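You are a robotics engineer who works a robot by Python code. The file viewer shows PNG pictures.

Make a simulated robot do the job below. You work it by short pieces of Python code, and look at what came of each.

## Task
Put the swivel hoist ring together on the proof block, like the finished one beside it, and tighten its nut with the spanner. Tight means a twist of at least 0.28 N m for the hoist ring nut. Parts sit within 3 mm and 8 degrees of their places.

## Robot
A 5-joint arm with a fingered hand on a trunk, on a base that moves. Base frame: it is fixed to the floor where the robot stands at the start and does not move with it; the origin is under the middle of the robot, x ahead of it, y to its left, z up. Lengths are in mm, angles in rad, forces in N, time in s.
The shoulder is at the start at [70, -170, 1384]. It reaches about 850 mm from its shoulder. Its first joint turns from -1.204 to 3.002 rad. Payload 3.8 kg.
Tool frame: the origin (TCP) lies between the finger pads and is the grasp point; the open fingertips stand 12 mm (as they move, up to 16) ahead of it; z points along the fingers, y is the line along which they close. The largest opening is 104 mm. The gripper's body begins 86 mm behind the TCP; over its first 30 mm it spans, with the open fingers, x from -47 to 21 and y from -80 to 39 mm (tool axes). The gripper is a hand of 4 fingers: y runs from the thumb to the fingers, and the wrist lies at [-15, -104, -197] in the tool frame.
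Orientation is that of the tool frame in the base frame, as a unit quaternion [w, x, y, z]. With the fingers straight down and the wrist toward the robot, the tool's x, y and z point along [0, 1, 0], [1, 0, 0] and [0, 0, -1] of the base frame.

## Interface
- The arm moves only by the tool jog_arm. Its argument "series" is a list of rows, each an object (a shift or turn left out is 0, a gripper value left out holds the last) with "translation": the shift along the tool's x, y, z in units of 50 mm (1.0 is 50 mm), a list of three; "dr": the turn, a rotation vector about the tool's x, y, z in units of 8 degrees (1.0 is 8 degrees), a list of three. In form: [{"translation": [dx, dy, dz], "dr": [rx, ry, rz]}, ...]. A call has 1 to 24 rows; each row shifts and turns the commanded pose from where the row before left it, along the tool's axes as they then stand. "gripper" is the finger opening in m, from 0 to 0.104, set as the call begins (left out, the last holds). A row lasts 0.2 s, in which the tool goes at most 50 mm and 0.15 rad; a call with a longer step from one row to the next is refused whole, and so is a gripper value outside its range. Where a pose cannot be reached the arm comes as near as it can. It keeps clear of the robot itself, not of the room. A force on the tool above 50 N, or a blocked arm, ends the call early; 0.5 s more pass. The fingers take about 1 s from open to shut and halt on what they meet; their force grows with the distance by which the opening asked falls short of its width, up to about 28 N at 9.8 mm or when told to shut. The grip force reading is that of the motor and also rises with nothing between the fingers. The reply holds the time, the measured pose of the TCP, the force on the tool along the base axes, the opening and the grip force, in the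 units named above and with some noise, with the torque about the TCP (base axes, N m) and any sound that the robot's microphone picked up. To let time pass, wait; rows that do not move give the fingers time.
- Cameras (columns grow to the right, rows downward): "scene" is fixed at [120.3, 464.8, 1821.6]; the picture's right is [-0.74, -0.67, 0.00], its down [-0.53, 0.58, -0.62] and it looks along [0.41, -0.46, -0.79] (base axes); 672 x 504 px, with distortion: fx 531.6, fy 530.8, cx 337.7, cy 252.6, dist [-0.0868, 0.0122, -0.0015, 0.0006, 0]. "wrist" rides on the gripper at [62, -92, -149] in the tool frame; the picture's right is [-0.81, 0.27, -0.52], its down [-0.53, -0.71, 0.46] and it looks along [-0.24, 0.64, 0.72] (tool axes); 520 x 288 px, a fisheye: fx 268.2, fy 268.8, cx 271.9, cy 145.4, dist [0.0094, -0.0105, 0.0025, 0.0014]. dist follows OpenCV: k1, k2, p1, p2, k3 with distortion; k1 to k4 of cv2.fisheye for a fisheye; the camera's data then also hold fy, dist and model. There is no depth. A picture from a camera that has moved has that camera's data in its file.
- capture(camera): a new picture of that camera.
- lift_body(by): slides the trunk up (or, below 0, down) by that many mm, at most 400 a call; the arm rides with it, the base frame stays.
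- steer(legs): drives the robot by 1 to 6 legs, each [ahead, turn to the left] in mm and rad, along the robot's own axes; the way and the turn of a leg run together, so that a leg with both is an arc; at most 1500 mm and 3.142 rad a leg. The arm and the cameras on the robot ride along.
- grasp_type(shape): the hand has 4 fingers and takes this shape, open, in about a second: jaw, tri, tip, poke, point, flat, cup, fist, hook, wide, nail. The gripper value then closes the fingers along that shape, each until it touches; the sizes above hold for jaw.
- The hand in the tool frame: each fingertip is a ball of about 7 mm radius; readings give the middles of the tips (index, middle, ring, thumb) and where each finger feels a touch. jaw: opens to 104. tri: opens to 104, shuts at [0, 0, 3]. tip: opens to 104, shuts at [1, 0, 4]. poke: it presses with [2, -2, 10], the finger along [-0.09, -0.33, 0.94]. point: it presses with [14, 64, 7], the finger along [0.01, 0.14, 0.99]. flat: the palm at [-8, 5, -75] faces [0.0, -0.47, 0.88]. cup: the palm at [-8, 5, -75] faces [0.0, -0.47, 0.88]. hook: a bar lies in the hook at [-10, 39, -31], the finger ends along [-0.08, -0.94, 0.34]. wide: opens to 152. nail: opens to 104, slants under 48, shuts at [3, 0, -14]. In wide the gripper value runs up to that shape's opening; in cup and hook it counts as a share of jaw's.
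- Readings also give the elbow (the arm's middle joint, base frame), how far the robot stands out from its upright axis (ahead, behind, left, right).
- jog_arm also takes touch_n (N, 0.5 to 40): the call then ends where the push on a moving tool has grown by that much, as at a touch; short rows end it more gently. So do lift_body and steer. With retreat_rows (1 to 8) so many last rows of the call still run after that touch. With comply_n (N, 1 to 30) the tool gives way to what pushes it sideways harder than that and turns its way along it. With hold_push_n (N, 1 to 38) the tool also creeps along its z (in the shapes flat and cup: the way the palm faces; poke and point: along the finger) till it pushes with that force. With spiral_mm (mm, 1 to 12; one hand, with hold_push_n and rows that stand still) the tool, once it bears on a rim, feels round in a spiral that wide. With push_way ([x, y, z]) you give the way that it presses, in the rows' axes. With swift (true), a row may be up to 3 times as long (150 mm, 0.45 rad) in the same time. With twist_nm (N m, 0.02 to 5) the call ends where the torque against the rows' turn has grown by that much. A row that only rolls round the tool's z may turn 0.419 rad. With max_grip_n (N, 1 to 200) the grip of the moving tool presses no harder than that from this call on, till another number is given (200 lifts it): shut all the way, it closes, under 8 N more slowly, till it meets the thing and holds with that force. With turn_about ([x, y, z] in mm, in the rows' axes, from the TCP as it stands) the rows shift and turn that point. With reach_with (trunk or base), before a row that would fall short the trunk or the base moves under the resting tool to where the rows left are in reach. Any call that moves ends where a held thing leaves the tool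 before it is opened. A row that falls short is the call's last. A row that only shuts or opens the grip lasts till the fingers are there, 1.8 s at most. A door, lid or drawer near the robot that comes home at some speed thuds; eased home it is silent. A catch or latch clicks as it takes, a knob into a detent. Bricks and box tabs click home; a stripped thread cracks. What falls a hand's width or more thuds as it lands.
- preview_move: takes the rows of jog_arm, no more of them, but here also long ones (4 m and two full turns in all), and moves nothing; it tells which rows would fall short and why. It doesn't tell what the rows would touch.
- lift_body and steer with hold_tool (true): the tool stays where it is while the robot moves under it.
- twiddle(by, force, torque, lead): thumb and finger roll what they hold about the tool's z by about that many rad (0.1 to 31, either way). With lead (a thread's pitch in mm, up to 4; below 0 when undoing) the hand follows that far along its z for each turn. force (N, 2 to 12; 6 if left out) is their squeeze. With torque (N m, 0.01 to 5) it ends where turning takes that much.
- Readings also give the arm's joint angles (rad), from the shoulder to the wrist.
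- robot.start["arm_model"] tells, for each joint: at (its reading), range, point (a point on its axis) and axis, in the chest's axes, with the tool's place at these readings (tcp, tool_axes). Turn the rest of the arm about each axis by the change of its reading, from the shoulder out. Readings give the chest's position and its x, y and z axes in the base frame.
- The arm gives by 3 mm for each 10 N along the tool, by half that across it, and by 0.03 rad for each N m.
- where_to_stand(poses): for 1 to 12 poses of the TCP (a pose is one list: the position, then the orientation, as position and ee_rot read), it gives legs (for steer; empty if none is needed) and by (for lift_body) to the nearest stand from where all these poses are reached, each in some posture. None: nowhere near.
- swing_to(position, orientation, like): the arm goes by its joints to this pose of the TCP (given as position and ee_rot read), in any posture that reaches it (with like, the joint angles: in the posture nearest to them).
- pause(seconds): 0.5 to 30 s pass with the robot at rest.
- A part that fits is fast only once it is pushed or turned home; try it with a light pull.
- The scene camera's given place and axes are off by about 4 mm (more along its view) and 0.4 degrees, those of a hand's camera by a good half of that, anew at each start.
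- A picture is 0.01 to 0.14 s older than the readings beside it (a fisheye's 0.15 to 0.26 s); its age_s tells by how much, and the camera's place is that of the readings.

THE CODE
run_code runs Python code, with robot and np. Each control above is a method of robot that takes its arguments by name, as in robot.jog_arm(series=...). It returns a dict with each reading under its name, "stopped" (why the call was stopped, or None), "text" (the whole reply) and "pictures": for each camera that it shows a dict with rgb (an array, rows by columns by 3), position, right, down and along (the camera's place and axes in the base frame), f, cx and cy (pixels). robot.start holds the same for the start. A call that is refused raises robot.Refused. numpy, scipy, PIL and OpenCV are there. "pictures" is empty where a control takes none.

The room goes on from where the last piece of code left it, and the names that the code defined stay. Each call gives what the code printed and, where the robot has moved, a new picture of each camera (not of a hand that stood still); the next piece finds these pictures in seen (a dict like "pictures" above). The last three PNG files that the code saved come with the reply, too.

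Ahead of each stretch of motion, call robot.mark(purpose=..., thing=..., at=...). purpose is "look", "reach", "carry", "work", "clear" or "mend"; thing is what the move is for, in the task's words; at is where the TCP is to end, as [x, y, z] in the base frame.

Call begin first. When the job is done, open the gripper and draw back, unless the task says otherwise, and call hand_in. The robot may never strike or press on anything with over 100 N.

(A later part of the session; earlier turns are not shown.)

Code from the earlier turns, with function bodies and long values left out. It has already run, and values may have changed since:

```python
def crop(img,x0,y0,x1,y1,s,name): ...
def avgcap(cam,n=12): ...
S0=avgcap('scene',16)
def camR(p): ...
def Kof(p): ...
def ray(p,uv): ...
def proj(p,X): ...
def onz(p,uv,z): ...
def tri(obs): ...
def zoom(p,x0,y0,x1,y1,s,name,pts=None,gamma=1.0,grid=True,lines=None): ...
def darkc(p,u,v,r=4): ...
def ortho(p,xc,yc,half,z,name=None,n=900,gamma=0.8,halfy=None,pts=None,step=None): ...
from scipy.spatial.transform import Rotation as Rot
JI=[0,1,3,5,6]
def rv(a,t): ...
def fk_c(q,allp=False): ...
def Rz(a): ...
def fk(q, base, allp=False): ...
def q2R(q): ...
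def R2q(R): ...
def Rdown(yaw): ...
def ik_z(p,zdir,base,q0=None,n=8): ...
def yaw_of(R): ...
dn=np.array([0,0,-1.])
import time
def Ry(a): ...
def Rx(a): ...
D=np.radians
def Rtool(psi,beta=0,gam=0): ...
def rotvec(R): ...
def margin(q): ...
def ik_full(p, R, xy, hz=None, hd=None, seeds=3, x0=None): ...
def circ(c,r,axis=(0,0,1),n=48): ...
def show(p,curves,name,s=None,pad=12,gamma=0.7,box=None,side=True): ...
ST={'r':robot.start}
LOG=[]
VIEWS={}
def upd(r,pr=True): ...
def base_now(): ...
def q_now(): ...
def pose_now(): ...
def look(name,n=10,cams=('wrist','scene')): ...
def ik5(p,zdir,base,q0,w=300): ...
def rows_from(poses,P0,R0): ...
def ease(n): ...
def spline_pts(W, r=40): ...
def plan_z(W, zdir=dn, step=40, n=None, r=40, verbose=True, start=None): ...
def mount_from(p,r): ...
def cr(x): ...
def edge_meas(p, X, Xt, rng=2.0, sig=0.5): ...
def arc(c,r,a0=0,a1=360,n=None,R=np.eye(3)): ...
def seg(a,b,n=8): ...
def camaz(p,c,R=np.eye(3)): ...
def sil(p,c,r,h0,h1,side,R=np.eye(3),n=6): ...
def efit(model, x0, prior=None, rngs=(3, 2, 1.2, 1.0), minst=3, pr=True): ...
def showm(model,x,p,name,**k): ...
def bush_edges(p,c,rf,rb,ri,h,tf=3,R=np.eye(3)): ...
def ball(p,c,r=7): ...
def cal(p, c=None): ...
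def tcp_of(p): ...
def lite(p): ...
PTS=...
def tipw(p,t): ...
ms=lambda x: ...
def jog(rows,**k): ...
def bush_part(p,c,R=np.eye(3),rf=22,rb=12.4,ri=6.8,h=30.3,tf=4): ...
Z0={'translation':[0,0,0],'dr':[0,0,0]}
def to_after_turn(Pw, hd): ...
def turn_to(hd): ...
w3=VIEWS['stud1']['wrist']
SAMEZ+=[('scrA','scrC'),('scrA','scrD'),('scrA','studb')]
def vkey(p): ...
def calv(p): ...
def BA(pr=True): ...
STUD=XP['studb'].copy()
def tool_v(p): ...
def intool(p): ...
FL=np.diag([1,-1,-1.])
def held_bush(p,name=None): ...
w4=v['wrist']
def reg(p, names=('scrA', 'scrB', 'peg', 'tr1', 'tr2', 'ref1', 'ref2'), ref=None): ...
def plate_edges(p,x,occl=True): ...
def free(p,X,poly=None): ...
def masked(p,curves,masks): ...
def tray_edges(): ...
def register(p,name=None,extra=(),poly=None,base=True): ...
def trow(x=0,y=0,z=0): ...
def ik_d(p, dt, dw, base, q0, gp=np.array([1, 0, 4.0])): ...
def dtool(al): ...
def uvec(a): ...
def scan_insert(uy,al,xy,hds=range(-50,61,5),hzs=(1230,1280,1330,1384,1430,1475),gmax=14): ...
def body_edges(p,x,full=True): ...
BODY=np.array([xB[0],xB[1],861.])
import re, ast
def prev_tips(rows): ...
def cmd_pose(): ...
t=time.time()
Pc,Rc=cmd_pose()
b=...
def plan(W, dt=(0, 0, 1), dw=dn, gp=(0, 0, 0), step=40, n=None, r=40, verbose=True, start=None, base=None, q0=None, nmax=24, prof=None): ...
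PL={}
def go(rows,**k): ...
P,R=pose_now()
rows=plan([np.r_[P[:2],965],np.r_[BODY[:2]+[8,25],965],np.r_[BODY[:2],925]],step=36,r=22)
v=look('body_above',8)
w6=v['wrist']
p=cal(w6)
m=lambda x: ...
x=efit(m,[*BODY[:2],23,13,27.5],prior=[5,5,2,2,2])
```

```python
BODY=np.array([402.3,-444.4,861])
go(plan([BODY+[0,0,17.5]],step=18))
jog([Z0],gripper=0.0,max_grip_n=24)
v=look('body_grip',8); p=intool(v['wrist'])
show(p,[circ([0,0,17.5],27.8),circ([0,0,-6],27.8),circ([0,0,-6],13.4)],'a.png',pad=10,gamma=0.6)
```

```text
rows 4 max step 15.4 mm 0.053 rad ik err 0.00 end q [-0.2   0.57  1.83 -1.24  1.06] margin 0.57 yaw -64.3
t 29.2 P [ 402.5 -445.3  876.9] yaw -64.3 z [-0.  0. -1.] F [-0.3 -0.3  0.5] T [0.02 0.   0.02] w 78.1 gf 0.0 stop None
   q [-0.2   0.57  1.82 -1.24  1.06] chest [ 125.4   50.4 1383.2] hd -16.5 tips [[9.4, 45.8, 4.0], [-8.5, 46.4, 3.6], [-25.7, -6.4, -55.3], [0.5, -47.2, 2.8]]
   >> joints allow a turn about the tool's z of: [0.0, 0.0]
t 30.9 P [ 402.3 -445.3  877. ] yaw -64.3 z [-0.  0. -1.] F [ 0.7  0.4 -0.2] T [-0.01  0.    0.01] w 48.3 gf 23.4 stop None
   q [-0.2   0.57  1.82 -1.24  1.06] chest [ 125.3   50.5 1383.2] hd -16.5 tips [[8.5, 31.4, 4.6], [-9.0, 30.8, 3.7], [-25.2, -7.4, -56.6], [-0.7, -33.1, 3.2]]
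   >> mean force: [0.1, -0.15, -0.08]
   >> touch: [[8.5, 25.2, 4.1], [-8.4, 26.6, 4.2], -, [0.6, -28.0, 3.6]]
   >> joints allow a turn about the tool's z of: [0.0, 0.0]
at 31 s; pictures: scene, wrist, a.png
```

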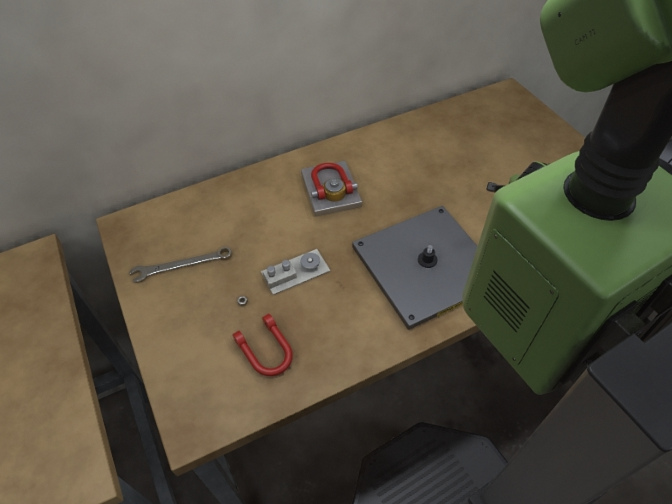

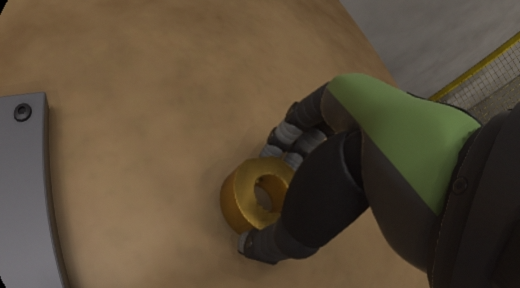

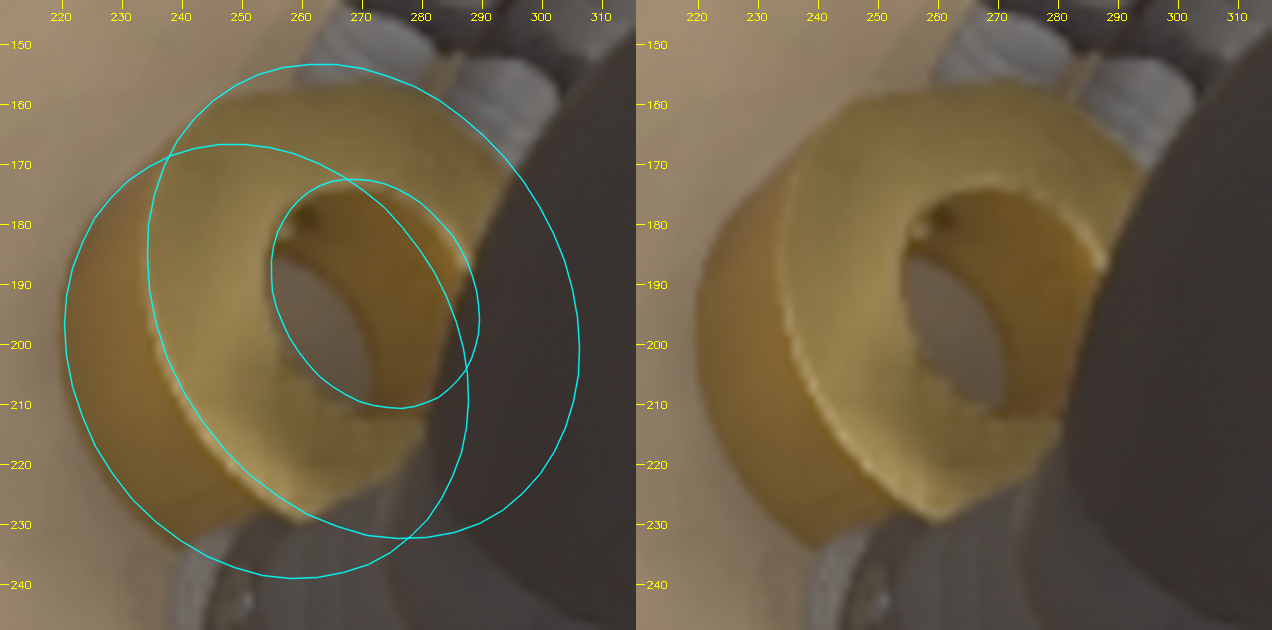

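```python
robot.mark(purpose='carry',thing='swivel body',at=[460.8,-189.6,902])
P,R=pose_now()
go(plan([np.r_[P[:2],935],np.r_[STUD[:2]+[-10,-45],966],np.r_[STUD[:2],962],np.r_[STUD[:2],938]],step=34,r=30))
upd(robot.pause(seconds=0.5))
v=look('body_over',8); w7=v['wrist']; q=register(w7)
def held_body(p,x0,name=None):
    q=intool(p)
    def m(x):
        R=Rot.from_rotvec([x[3]/100,x[4]/100,0]).as_matrix()@FL; c=np.array(x[:3]); az=camaz(q,c,R); z=R[:,2]
        return [(q,arc(c+23.6*z,13.5,az-200,az+35,R=R)),(q,arc(c+23.6*z,27.8,az-75,az+15,R=R)),(q,arc(c,27.8,az-75,az+15,R=R))]
    x=efit(m,x0,prior=[3,3,0.7,2,2],rngs=(3,2,1.5,1.2))
    if name: showm(m,x,q,name,pad=14,gamma=0.6)
    return x
held_body(VIEWS['body_grip']['wrist'],[0,0,16.5,0,0]); xh=held_body(w7,[0,0,16.5,0,0],'a.png')
Pv,Rv=tool_v(w7); print(Pv,Rv[:,2]*1000,'body bottom',Pv+Rv@xh[:3])
```

```text
rows 15 max step 29.0 mm 0.136 rad ik err 0.00 end q [-0.25 -0.07  2.24 -1.35 -0.1 ] margin 0.20 yaw -12.6
t 34.4 P [ 461.5 -190.1  938.3] yaw -12.5 z [ 0.  0. -1.] F [ 0.9  0.1 -4. ] T [ 0.   -0.01  0.02] w 42.1 gf 24.0 stop None
   q [-0.24 -0.07  2.24 -1.35 -0.11] chest [ 125.9   50.4 1383.2] hd -16.5 tips [[9.1, 30.1, 3.2], [-8.6, 29.2, 4.6], [-25.3, -5.4, -65.7], [-0.7, -33.1, 3.2]]
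   >> touch: [[8.8, 26.4, 4.4], [-8.4, 24.8, 4.5], -, [1.0, -27.9, 3.6]]
   >> joints allow a turn about the tool's z of: [0.0, 0.0]
t 34.9 P [ 459.9 -189.4  938.6] yaw -12.5 z [ 0.  0. -1.] F [ 0.6  0.4 -3.6] T [ 0.   -0.01  0.02] w 42.1 gf 24.3 stop None
   q [-0.25 -0.07  2.24 -1.35 -0.11] chest [ 125.8   50.3 1383.2] hd -16.5 tips [[9.1, 30.1, 3.2], [-8.6, 29.2, 4.6], [-25.3, -5.4, -65.7], [-0.7, -33.1, 3.2]]
   >> mean force: [-0.06, 0.06, -3.3]
   >> touch: [[7.4, 25.6, 4.1], [-7.7, 24.8, 3.3], -, [0.6, -27.8, 2.3]]
fit [ 0.4  -0.16 -0.41  0.86  0.04 -0.39] rms 0.25 px n 94
fit [ 0.45 -1.64 17.37  0.51  0.28] rms 0.38 px n 53
fit [ 1.18 -1.09 18.05  1.61  0.76] rms 0.48 px n 56
[ 460.84 -189.76  938.96] [   -3.13    -0.27 -1000.  ] body bottom [ 459.97 -188.37  920.9 ]
at 35 s; pictures: scene, wrist, a.png
```

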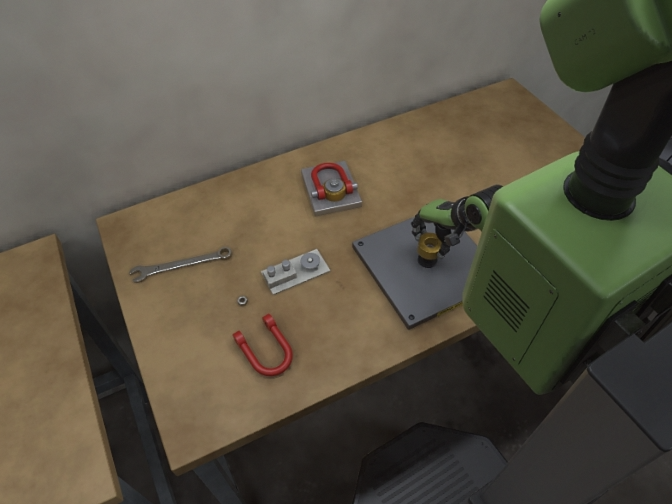

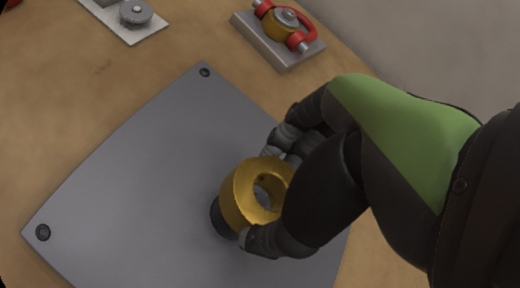

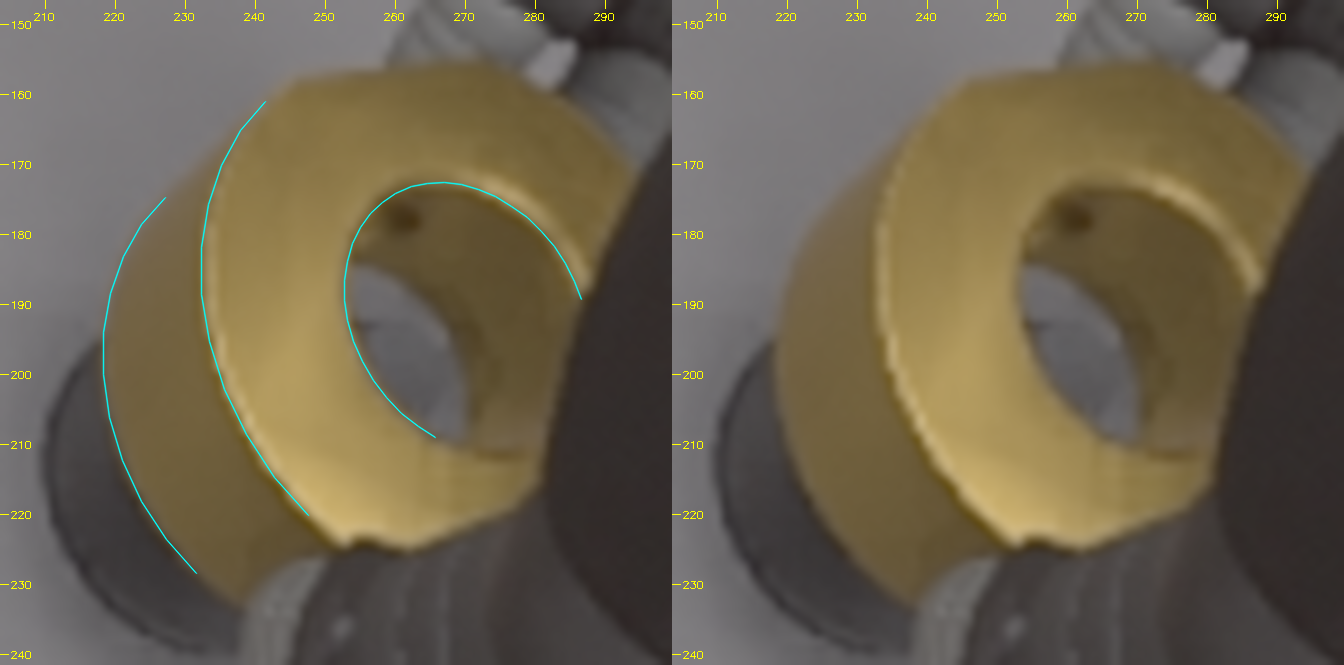

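```python
q=intool(w7); zf=Pv[2]-879.25
def m(x):
    c=np.array([x[0],x[1],zf]); az=camaz(q,c,FL); return [(q,arc(c,21.8,az-62,az+45,R=FL))]
xf=efit(m,[0,0],prior=[5,5]); showm(m,xf,q,'a.png',pad=15)
d=np.r_[xf-xh[:2],0]; print('shift in tool',d,'world',Rv@d)
```

```text
fit [-0.34  0.24] rms 0.19 px n 15
shift in tool [-1.51  1.33  0.  ] world [ 0.97 -1.77 -0.  ]
at 35 s; pictures: a.png
```

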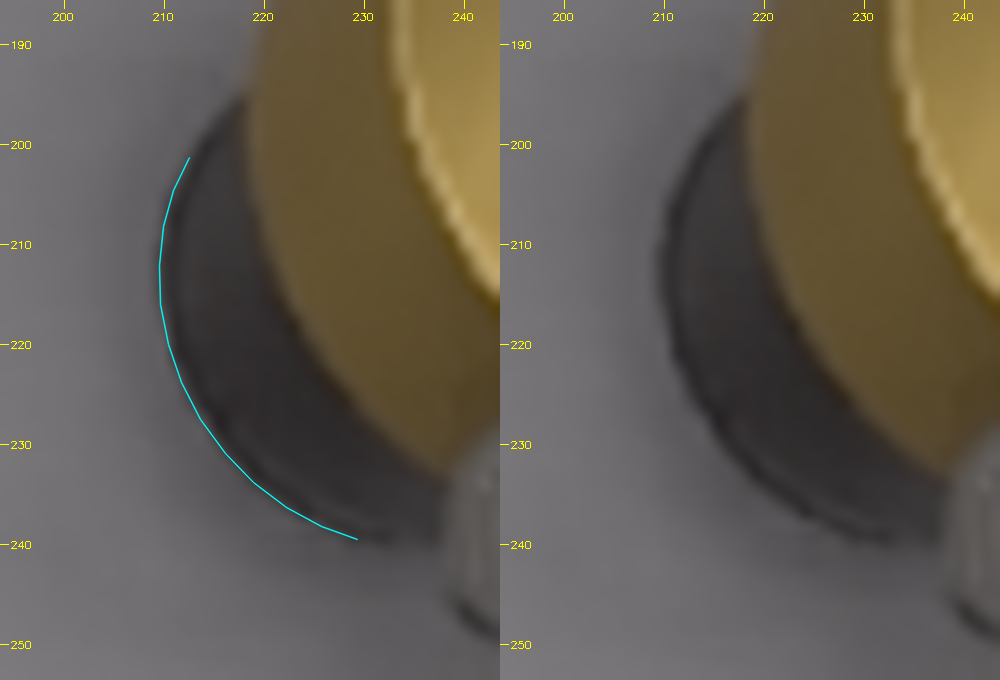

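```python
Pc,Rc=cmd_pose(); print(Pc)
T=Pc+[1.0,-1.6,0]
go(plan([T+[0,0,-3],np.r_[T[:2],897.5]],step=7,r=2,start=(Pc,Rc)),touch_n=8)
```

```text
[ 460.49 -189.82  937.78]
rows 8 max step 6.7 mm 0.005 rad ik err 0.00 end q [-0.28 -0.05  2.11 -1.19 -0.09] margin 0.28 yaw -13.3
t 37.6 P [ 462.  -192.7  903.8] yaw -13.1 z [ 0. -0. -1.] F [ 1.3 -1.  -1.4] T [ 0.   -0.01  0.02] w 42.4 gf 24.5 stop stopped in row 8: the force on the tool changed by as much as was asked; the commanded pose now lies on the row's line, as far along as the tool got
   q [-0.27 -0.05  2.13 -1.21 -0.09] chest [ 125.3   50.7 1383.1] hd -16.5 tips [[7.9, 29.6, 4.5], [-8.6, 29.2, 4.6], [-25.3, -5.4, -65.7], [-0.7, -33.1, 3.2]]
   >> touch: [[7.6, 25.6, 4.7], [-7.6, 25.7, 4.5], -, [-0.5, -28.4, 3.3]]
   >> joints allow a turn about the tool's z of: [0.0, 0.0]
   >> stopped in row 8: the force on the tool changed by as much as was asked; the commanded pose now lies on the row's line, as far along as the tool got
at 38 s; pictures: scene, wrist
```

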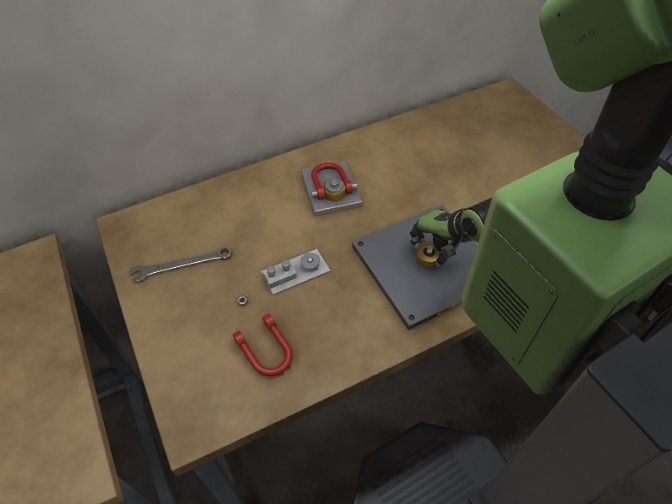

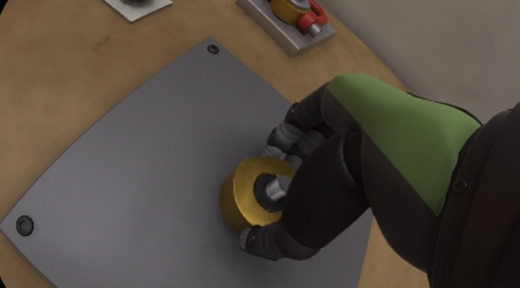

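```python
v=look('body_down',8); w8=v['wrist']; q=register(w8); xh2=held_body(w8,[0.5,-1,17.5,0,0],'a.png'); Pv,Rv=tool_v(w8); print(Pv,Pv+Rv@xh2[:3])
# the washer, from the stored views
def washer_edges(p,x):
    c=np.array([x[0],x[1],x[2]]); az=camaz(p,c); return [(p,arc(c,x[3],az+80,az+280)),(p,arc(c-[0,0,x[4]],x[3],az-75,az+75))]
vs=[calv(w3),calv(w4),calv(w7),cal(S0)]
m=lambda x:sum([washer_edges(p,x) for p in vs[:2]+vs[3:]],[])
xW=efit(m,[654.7,-13.4,880,21,3],prior=[5,5,5,3,1],rngs=(2,1.5,1)); showm(m,xW,vs[0],'b.png',pad=10)
b=base_now()
for hd in (-17,-10,0,10,20):
    bb=b.copy(); bb[2]=D(hd); s=ik_z(np.r_[xW[:2],882],dn,bb,q0=np.array([.2,0,1.5,-1.1,0])); print(hd,[(x.round(2).tolist(),round(yaw_of(fk(x,bb)[1]),1)) for x in s])
```

```text
fit [ 1.51 -0.77 -0.45 -1.4   0.65  0.54] rms 0.37 px n 88
fit [ 0.96 -1.21 17.65  0.33  0.47] rms 0.30 px n 50
[ 462.45 -191.89  903.43] [ 461.46 -190.74  885.78]
Traceback (most recent call last):
  File "code42", line 8, in <module>
    xW=efit(m,[654.7,-13.4,880,21,3],prior=[5,5,5,3,1],rngs=(2,1.5,1)); showm(m,xW,vs[0],'b.png',pad=10)
  File "code15", line 36, in efit
    r=least_squares(f,x,loss='soft_l1',f_scale=0.3); x=r.x
  File "code15", line 33, in f
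    out.append(((proj(p,X)-e)*nr).sum(1)*np.clip((st-minst)/6,0,1))
                 ~~~~~~~~~^~
ValueError: operands could not be broadcast together with shapes (24,2) (25,2)
at 38 s; pictures: a.png
```

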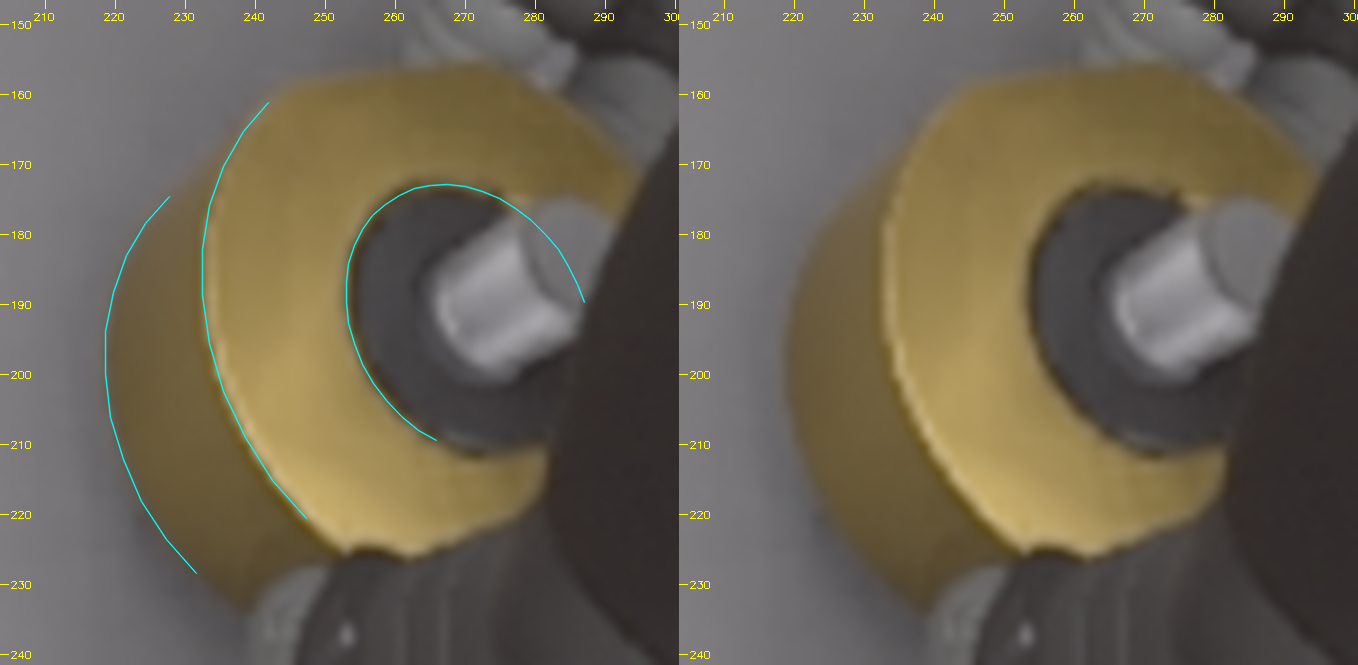

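```python
def arc(c,r,a0=0,a1=360,n=None,R=np.eye(3)):
    n=n or max(6,int(round(abs(a1-a0),3)/8)); t=D(np.linspace(a0,a1,n,endpoint=(abs(a1-a0)<359.9)))
    f=lambda t:np.array(c)+r*(np.outer(np.cos(t),R[:,0])+np.outer(np.sin(t),R[:,1]))
    return f(t),f(t+0.01)
m=lambda x:sum([washer_edges(p,x) for p in vs[:2]+vs[3:]],[])
xW=efit(m,[654.7,-13.4,880,21,3],prior=[5,5,5,3,1],rngs=(2,1.5,1)); showm(m,xW,vs[0],'b.png',pad=10)
b=base_now()
for hd in (-17,-10,0,10,20):
    bb=b.copy(); bb[2]=D(hd); s=ik_z(np.r_[xW[:2],882],dn,bb,q0=np.array([.2,0,1.5,-1.1,0])); print(hd,[(x.round(2).tolist(),round(yaw_of(fk(x,bb)[1]),1)) for x in s])
```

```text
fit [654.36 -13.87 881.67  21.98   0.97] rms 0.43 px n 114
-17 []
-10 [([0.21, -0.33, 1.47, -1.12, -0.56], np.float64(20.9))]
0 [([0.15, -0.18, 1.61, -1.13, -0.29], np.float64(15.1))]
10 [([0.07, 0.0, 1.72, -1.14, 0.0], np.float64(9.8))]
20 [([-0.04, 0.2, 1.82, -1.16, 0.34], np.float64(4.8))]
at 38 s; pictures: b.png
```

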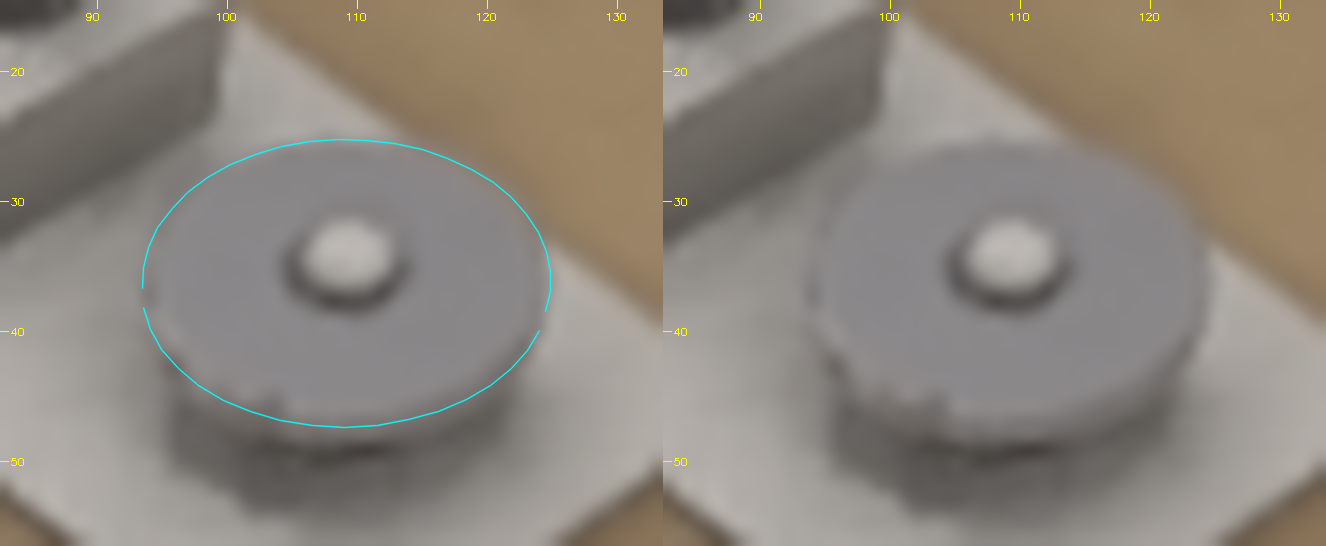

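```python
NUT=onz(cal(S0),(242.0,299.4),868)[0]; print(NUT)
b=base_now()
for hd in (5,8,12,16):
  for hz in (1383,1430):
    bb=b.copy(); bb[2]=D(hd); bb[3]=hz; out=[]
    for nm,pp in (('nut',np.r_[NUT[:2],866]),('nut+',np.r_[NUT[:2],950]),('wash',np.r_[xW[:2],882]),('stud',np.r_[STUD[:2],915]),('stud+',np.r_[STUD[:2],960])):
        q,e,sv=ik_d(pp,np.array([0,0,1.]),dn,bb,np.array([0,0,1.8,-1.2,0]),np.zeros(3)); out.append('%s e%.0f m%.2f y%.0f sv%.0f'%(nm,e,margin(q),yaw_of(fk(q,bb)[1]),sv))
    print(hd,hz,out)
```

```text
[695.35 154.05 868.  ]
5 1383 ['nut e0 m0.07 y37 sv112', 'nut+ e0 m0.03 y41 sv131', 'wash e0 m0.31 y12 sv137', 'stud e0 m0.22 y-14 sv95', 'stud+ e0 m0.08 y-18 sv83']
5 1430 ['nut e0 m0.10 y34 sv90', 'nut+ e0 m0.06 y39 sv123', 'wash e0 m0.32 y12 sv141', 'stud e0 m0.38 y-11 sv104', 'stud+ e0 m0.23 y-13 sv96']
8 1383 ['nut e0 m0.12 y35 sv119', 'nut+ e0 m0.08 y39 sv134', 'wash e0 m0.37 y11 sv137', 'stud e0 m0.21 y-12 sv80', 'stud+ e0 m0.07 y-17 sv63']
8 1430 ['nut e0 m0.14 y33 sv98', 'nut+ e0 m0.10 y37 sv130', 'wash e0 m0.37 y11 sv142', 'stud e0 m0.38 y-8 sv98', 'stud+ e0 m0.22 y-11 sv81']
12 1383 ['nut e0 m0.17 y33 sv128', 'nut+ e0 m0.15 y36 sv138', 'wash e0 m0.44 y9 sv136', 'stud e0 m0.22 y-5 sv48', 'stud+ e0 m0.06 y-10 sv17']
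12 1430 ['nut e0 m0.19 y31 sv108', 'nut+ e0 m0.16 y34 sv137', 'wash e0 m0.44 y9 sv140', 'stud e0 m0.38 y-4 sv82', 'stud+ e0 m0.22 y-5 sv50']
16 1383 ['nut e0 m0.24 y31 sv136', 'nut+ e0 m0.22 y33 sv140', 'wash e0 m0.52 y7 sv133', 'stud e0 m0.06 y58 sv16', 'stud+ e10 m0.05 y-17 sv0']
16 1430 ['nut e0 m0.25 y30 sv117', 'nut+ e0 m0.23 y32 sv141', 'wash e0 m0.51 y8 sv137', 'stud e0 m0.33 y6 sv59', 'stud+ e0 m0.08 y52 sv14']
at 38 s; pictures: none, as the robot has not moved
```

```python
robot.mark(purpose='clear',thing='swivel body',at=[462,-192,951])
jog([Z0],gripper=0.068)
upd(robot.lift_body(by=47))
robot.mark(purpose='reach',thing='washer',at=[654.4,-13.9,883])
turn_to(D(6))
v=look('after_body',8); w9=v['wrist']
WASH=np.array([654.4,-13.9,881.5])
go(plan([WASH+[-25,0,62],WASH+[0,0,42]],step=36,r=30),gripper=0.060)
upd(robot.pause(seconds=0.5),False)
v=look('wash_above',8); w10=v['wrist']; p=cal(w10)
show(p,[circ(WASH,22),circ(WASH,6)],'a.png',pad=25)
zoom(v['scene'],405,232,452,280,15,'b.png',gamma=0.8)
```

```text
t 39.1 P [ 461.8 -191.6  903.1] yaw -13.1 z [-0. -0. -1.] F [-0.2 -1.   0. ] T [0.02 0.03 0.  ] w 68.7 gf 0.0 stop None
   q [-0.27 -0.05  2.12 -1.21 -0.09] chest [ 125.4   50.5 1383.2] hd -16.5 tips [[8.6, 40.2, 3.2], [-8.4, 41.1, 3.9], [-24.9, -7.4, -56.0], [0.3, -43.5, 2.5]]
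   >> mean force: [0.05, 0.12, 0.16]
   >> joints allow a turn about the tool's z of: [0.0, 0.0]
t 40.3 P [ 461.7 -193.6  949.4] yaw -13.1 z [-0. -0. -1.] F [-1.1 -0.6  0.2] T [ 0.02  0.   -0.03] w 68.6 gf 0.1 stop None
   q [-0.27 -0.05  2.13 -1.22 -0.09] chest [ 126.4   50.  1428.4] hd -16.5 tips [[8.6, 40.2, 3.2], [-8.4, 41.1, 3.9], [-25.0, -6.9, -54.6], [-0.2, -42.2, 3.3]]
t 42.0 P [529.  -44.2 949.5] yaw 9.7 z [-0. -0. -1.] F [1.3 0.1 0.1] T [-0.04  0.01  0.01] w 68.6 gf 0.0 stop None
   q [-0.27 -0.05  2.13 -1.22 -0.09] chest [ 126.2   49.7 1428.4] hd 6.2 tips [[8.6, 40.2, 3.2], [-8.4, 41.1, 3.9], [-25.0, -6.9, -54.6], [-0.2, -42.2, 3.3]]
rows 6 max step 29.2 mm 0.015 rad ik err 0.00 end q [ 0.1  -0.07  1.67 -1.13 -0.11] margin 0.32 yaw 11.9
t 43.7 P [655.5 -14.9 924.2] yaw 11.8 z [-0. -0. -1.] F [0.  0.  0.9] T [-0.03  0.02  0.02] w 60.1 gf 0.1 stop None
   q [ 0.1  -0.07  1.67 -1.13 -0.11] chest [ 126.3   50.  1428.4] hd 6.2 tips [[8.6, 36.0, 4.0], [-7.7, 37.4, 3.8], [-24.8, -7.1, -56.0], [-0.2, -38.3, 3.3]]
   >> joints allow a turn about the tool's z of: [0.0, 0.0]
at 44 s; pictures: scene, wrist, a.png, b.png
```

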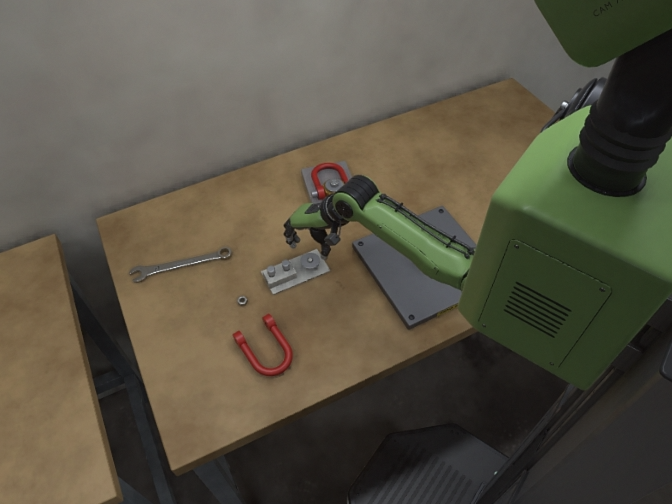

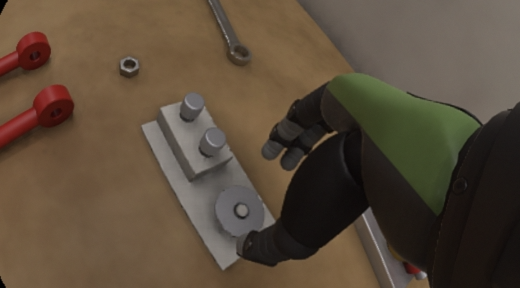

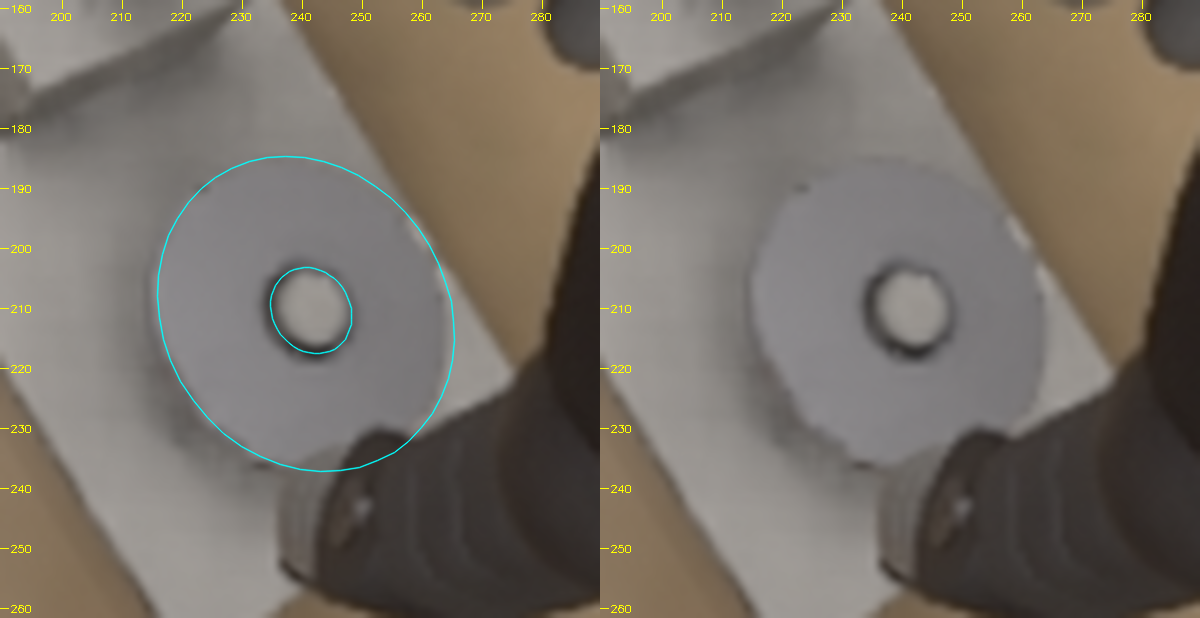

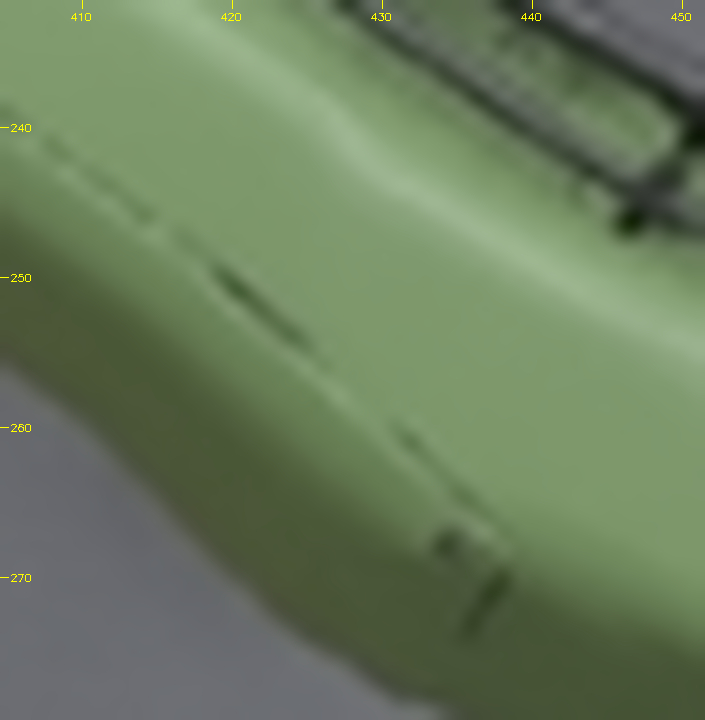

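```python
zoom(w10,135,85,290,280,6,'a.png',gamma=0.7)
zoom(w10,0,20,150,155,8,'b.png',gamma=0.6)
zoom(w9,0,0,520,288,2.5,'c.png',gamma=0.7)
```

```text
at 44 s; pictures: a.png, b.png, c.png
```

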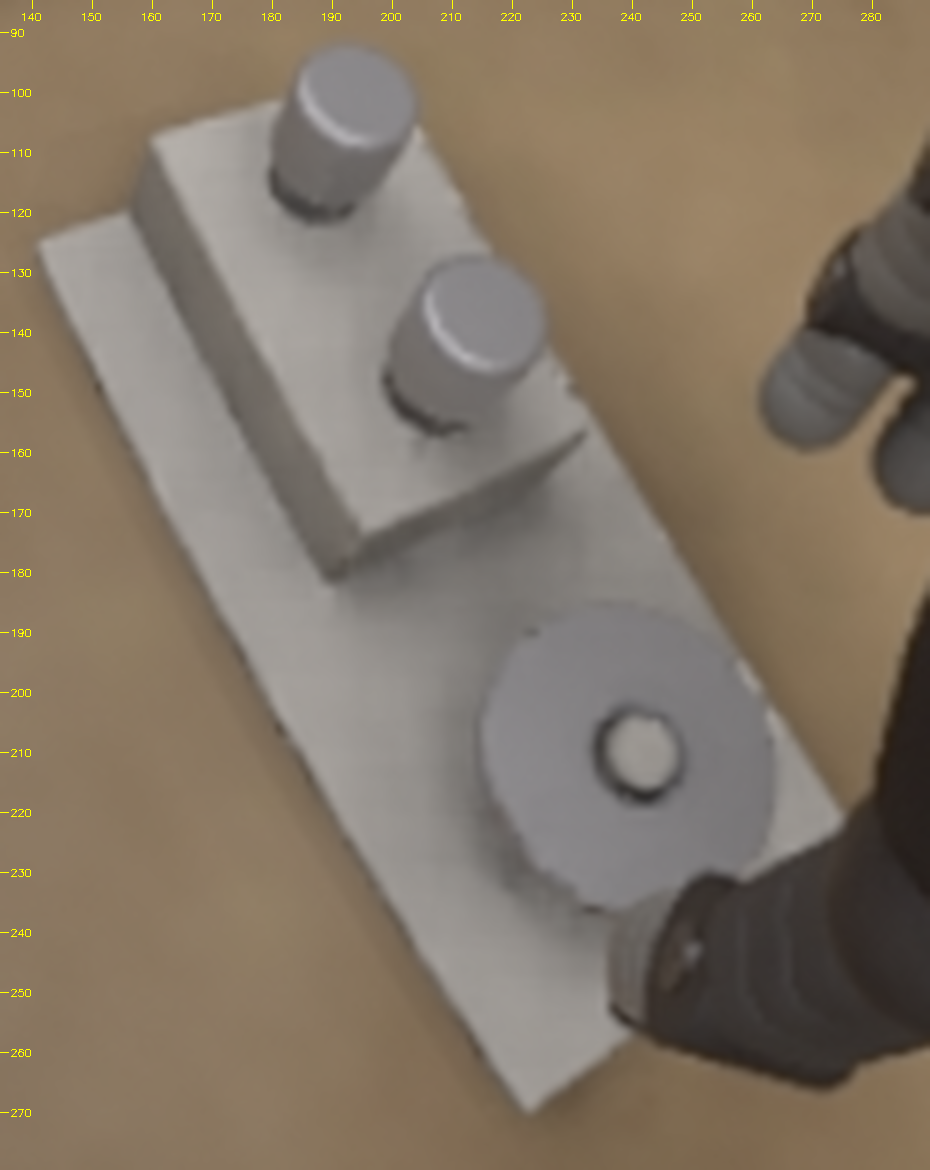

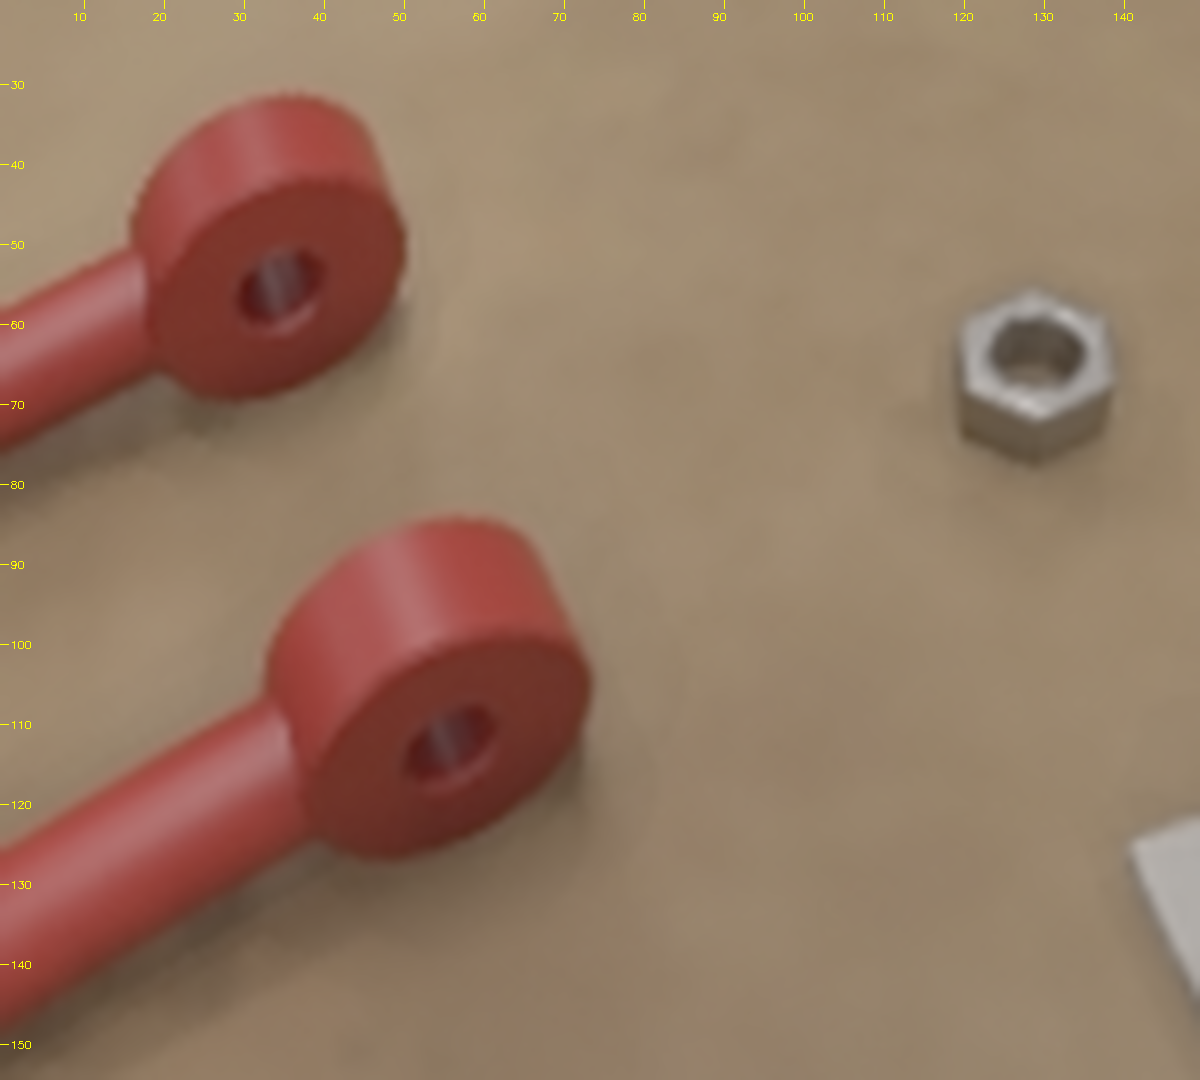

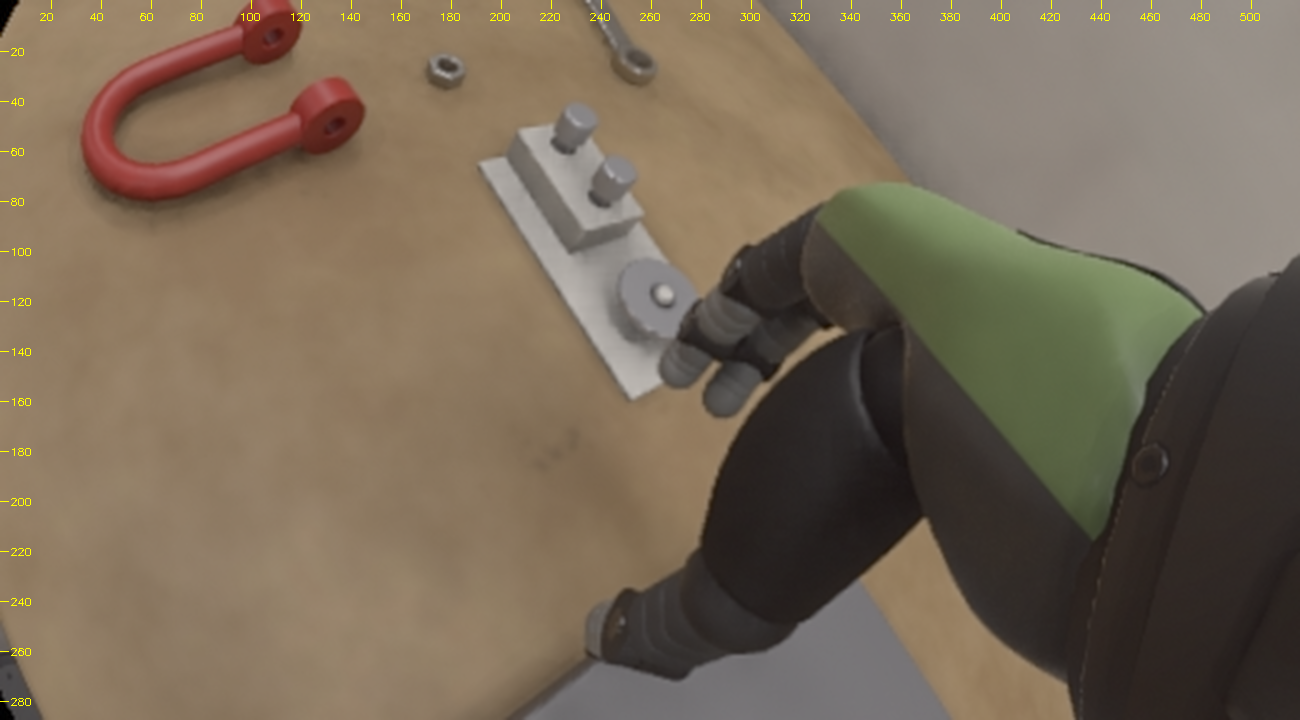

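```python
for n,uv in {'tr1':(222.9,270.2),'tr3':(140.8,124.9),'hb1':(189.6,182.3),'hb2':(195.2,173.6),'hb3':(159.6,107.3),'pinR':(215.3,136.3),'peg':(241.9,209.8)}.items(): PTS[n].append((w10,uv))
PTS['pinL']=[(S0,(270.5,268.7)),(w10,(194.0,100.5))]
PTS['nut']=[(S0,(242.1,299.4)),(w10,(129.2,63.6))]
PTS['eyeR']=[(w10,(55.9,112.3))]; PTS['eyeL']=[(w10,(34.8,55.4))]
SAMEZ+=[('pinL','pinR')]
zoom(w9,95,0,275,170,6,'a.png',gamma=0.7)
```

```text
at 44 s; pictures: a.png
```

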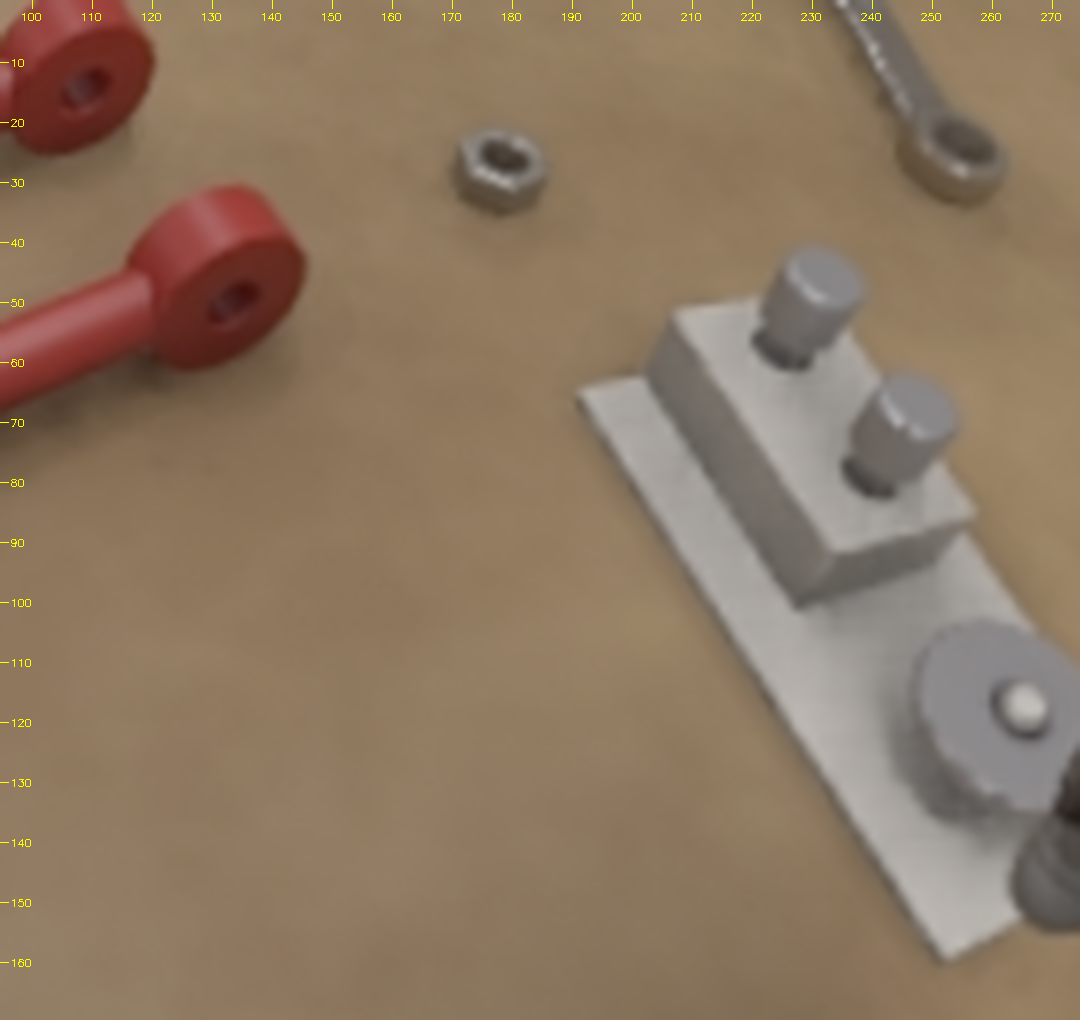

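```python
for n,uv in {'tr1':(252.6,160.0),'tr3':(190.8,64.8),'hb1':(227.6,101.2),'hb2':(233.7,91.8),'hb3':(206.8,51.6),'pinR':(247.6,67.7),'pinL':(231.8,46.2),'peg':(265.6,117.4),'nut':(178.7,25.8),'eyeR':(133.7,49.7),'eyeL':(108.9,14.1)}.items(): PTS[n].append((w9,uv))
XP=BA(False); print({k:v.round(1).tolist() for k,v in XP.items()})
vs=[calv(w3),calv(w10),calv(w9)]
def m(x):
    c=np.array(x[:3]); out=[]
    for p in vs:
        az=camaz(p,c); out+=[(p,arc(c,x[5]))] if p is not vs[2] else []
        if p is vs[0]: out+=[(p,arc(c,x[3],az+80,az+280)),(p,arc(c-[0,0,x[4]],x[3],az-75,az+75))]
        elif p is vs[1]: out+=[(p,arc(c,x[3],az+70,az+300))]
        else: out+=[(p,arc(c,x[3],az+200,az+290))]
    return out
xW=efit(m,[654.4,-13.9,881.5,21.5,3,6.6],prior=[5,5,5,3,1,1],rngs=(1.5,1.2,1)); showm(m,xW,vs[0],'a.png',pad=10);showm(m,xW,vs[1],'b.png',pad=10)
Pv,Rv=tool_v(w10); print(Pv,cmd_pose()[0],Rv.T@(xW[:3]-Pv))
```

```text
scene [ 1.13 -0.28 -5.8  -0.38 -9.92  2.61] [3.02 2.76 1.65 2.54 2.7  1.45]
wrist [ 1.5   2.49  3.01 -1.91 -2.02 -0.69] [0.63 0.7  1.62 2.45 2.49 1.84]
{'scrA': [602.0, -125.9, 881.6], 'scrB': [395.9, -49.0, 881.5], 'peg': [654.4, -13.9, 883.8], 'tr1': [610.5, -32.9, 864.3], 'tr2': [676.2, -57.0, 864.3], 'pinR': [674.9, 39.4, 905.5], 'hb1': [652.1, 32.3, 864.6], 'hb2': [651.4, 32.6, 884.1], 'hb3': [674.2, 92.7, 884.1], 'tr3': [659.7, 97.9, 864.3], 'bush': [716.9, 362.4, 887.5], 'ref1': [752.0, -129.2, 878.7], 'ref2': [688.2, -229.8, 878.7], 'tcorner': [522.0, 479.8, 858.1], 'studb': [460.8, -190.0, 881.8], 'studt': [460.8, -190.0, 928.8], 'scrC': [524.7, -330.8, 881.6], 'scrD': [318.6, -253.9, 881.5], 'pinL': [687.0, 72.2, 905.5], 'nut': [693.7, 154.6, 870.9], 'eyeR': [604.6, 147.7, 880.2], 'eyeL': [620.3, 216.3, 879.2]}
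fit [654.17 -13.84 881.13  22.05   2.88   6.5 ] rms 0.31 px n 143
[655.14 -14.42 923.48] [654.3  -14.32 923.73] [ 0.75 -0.79 42.35]
at 44 s; pictures: scene, wrist, a.png, b.png
```

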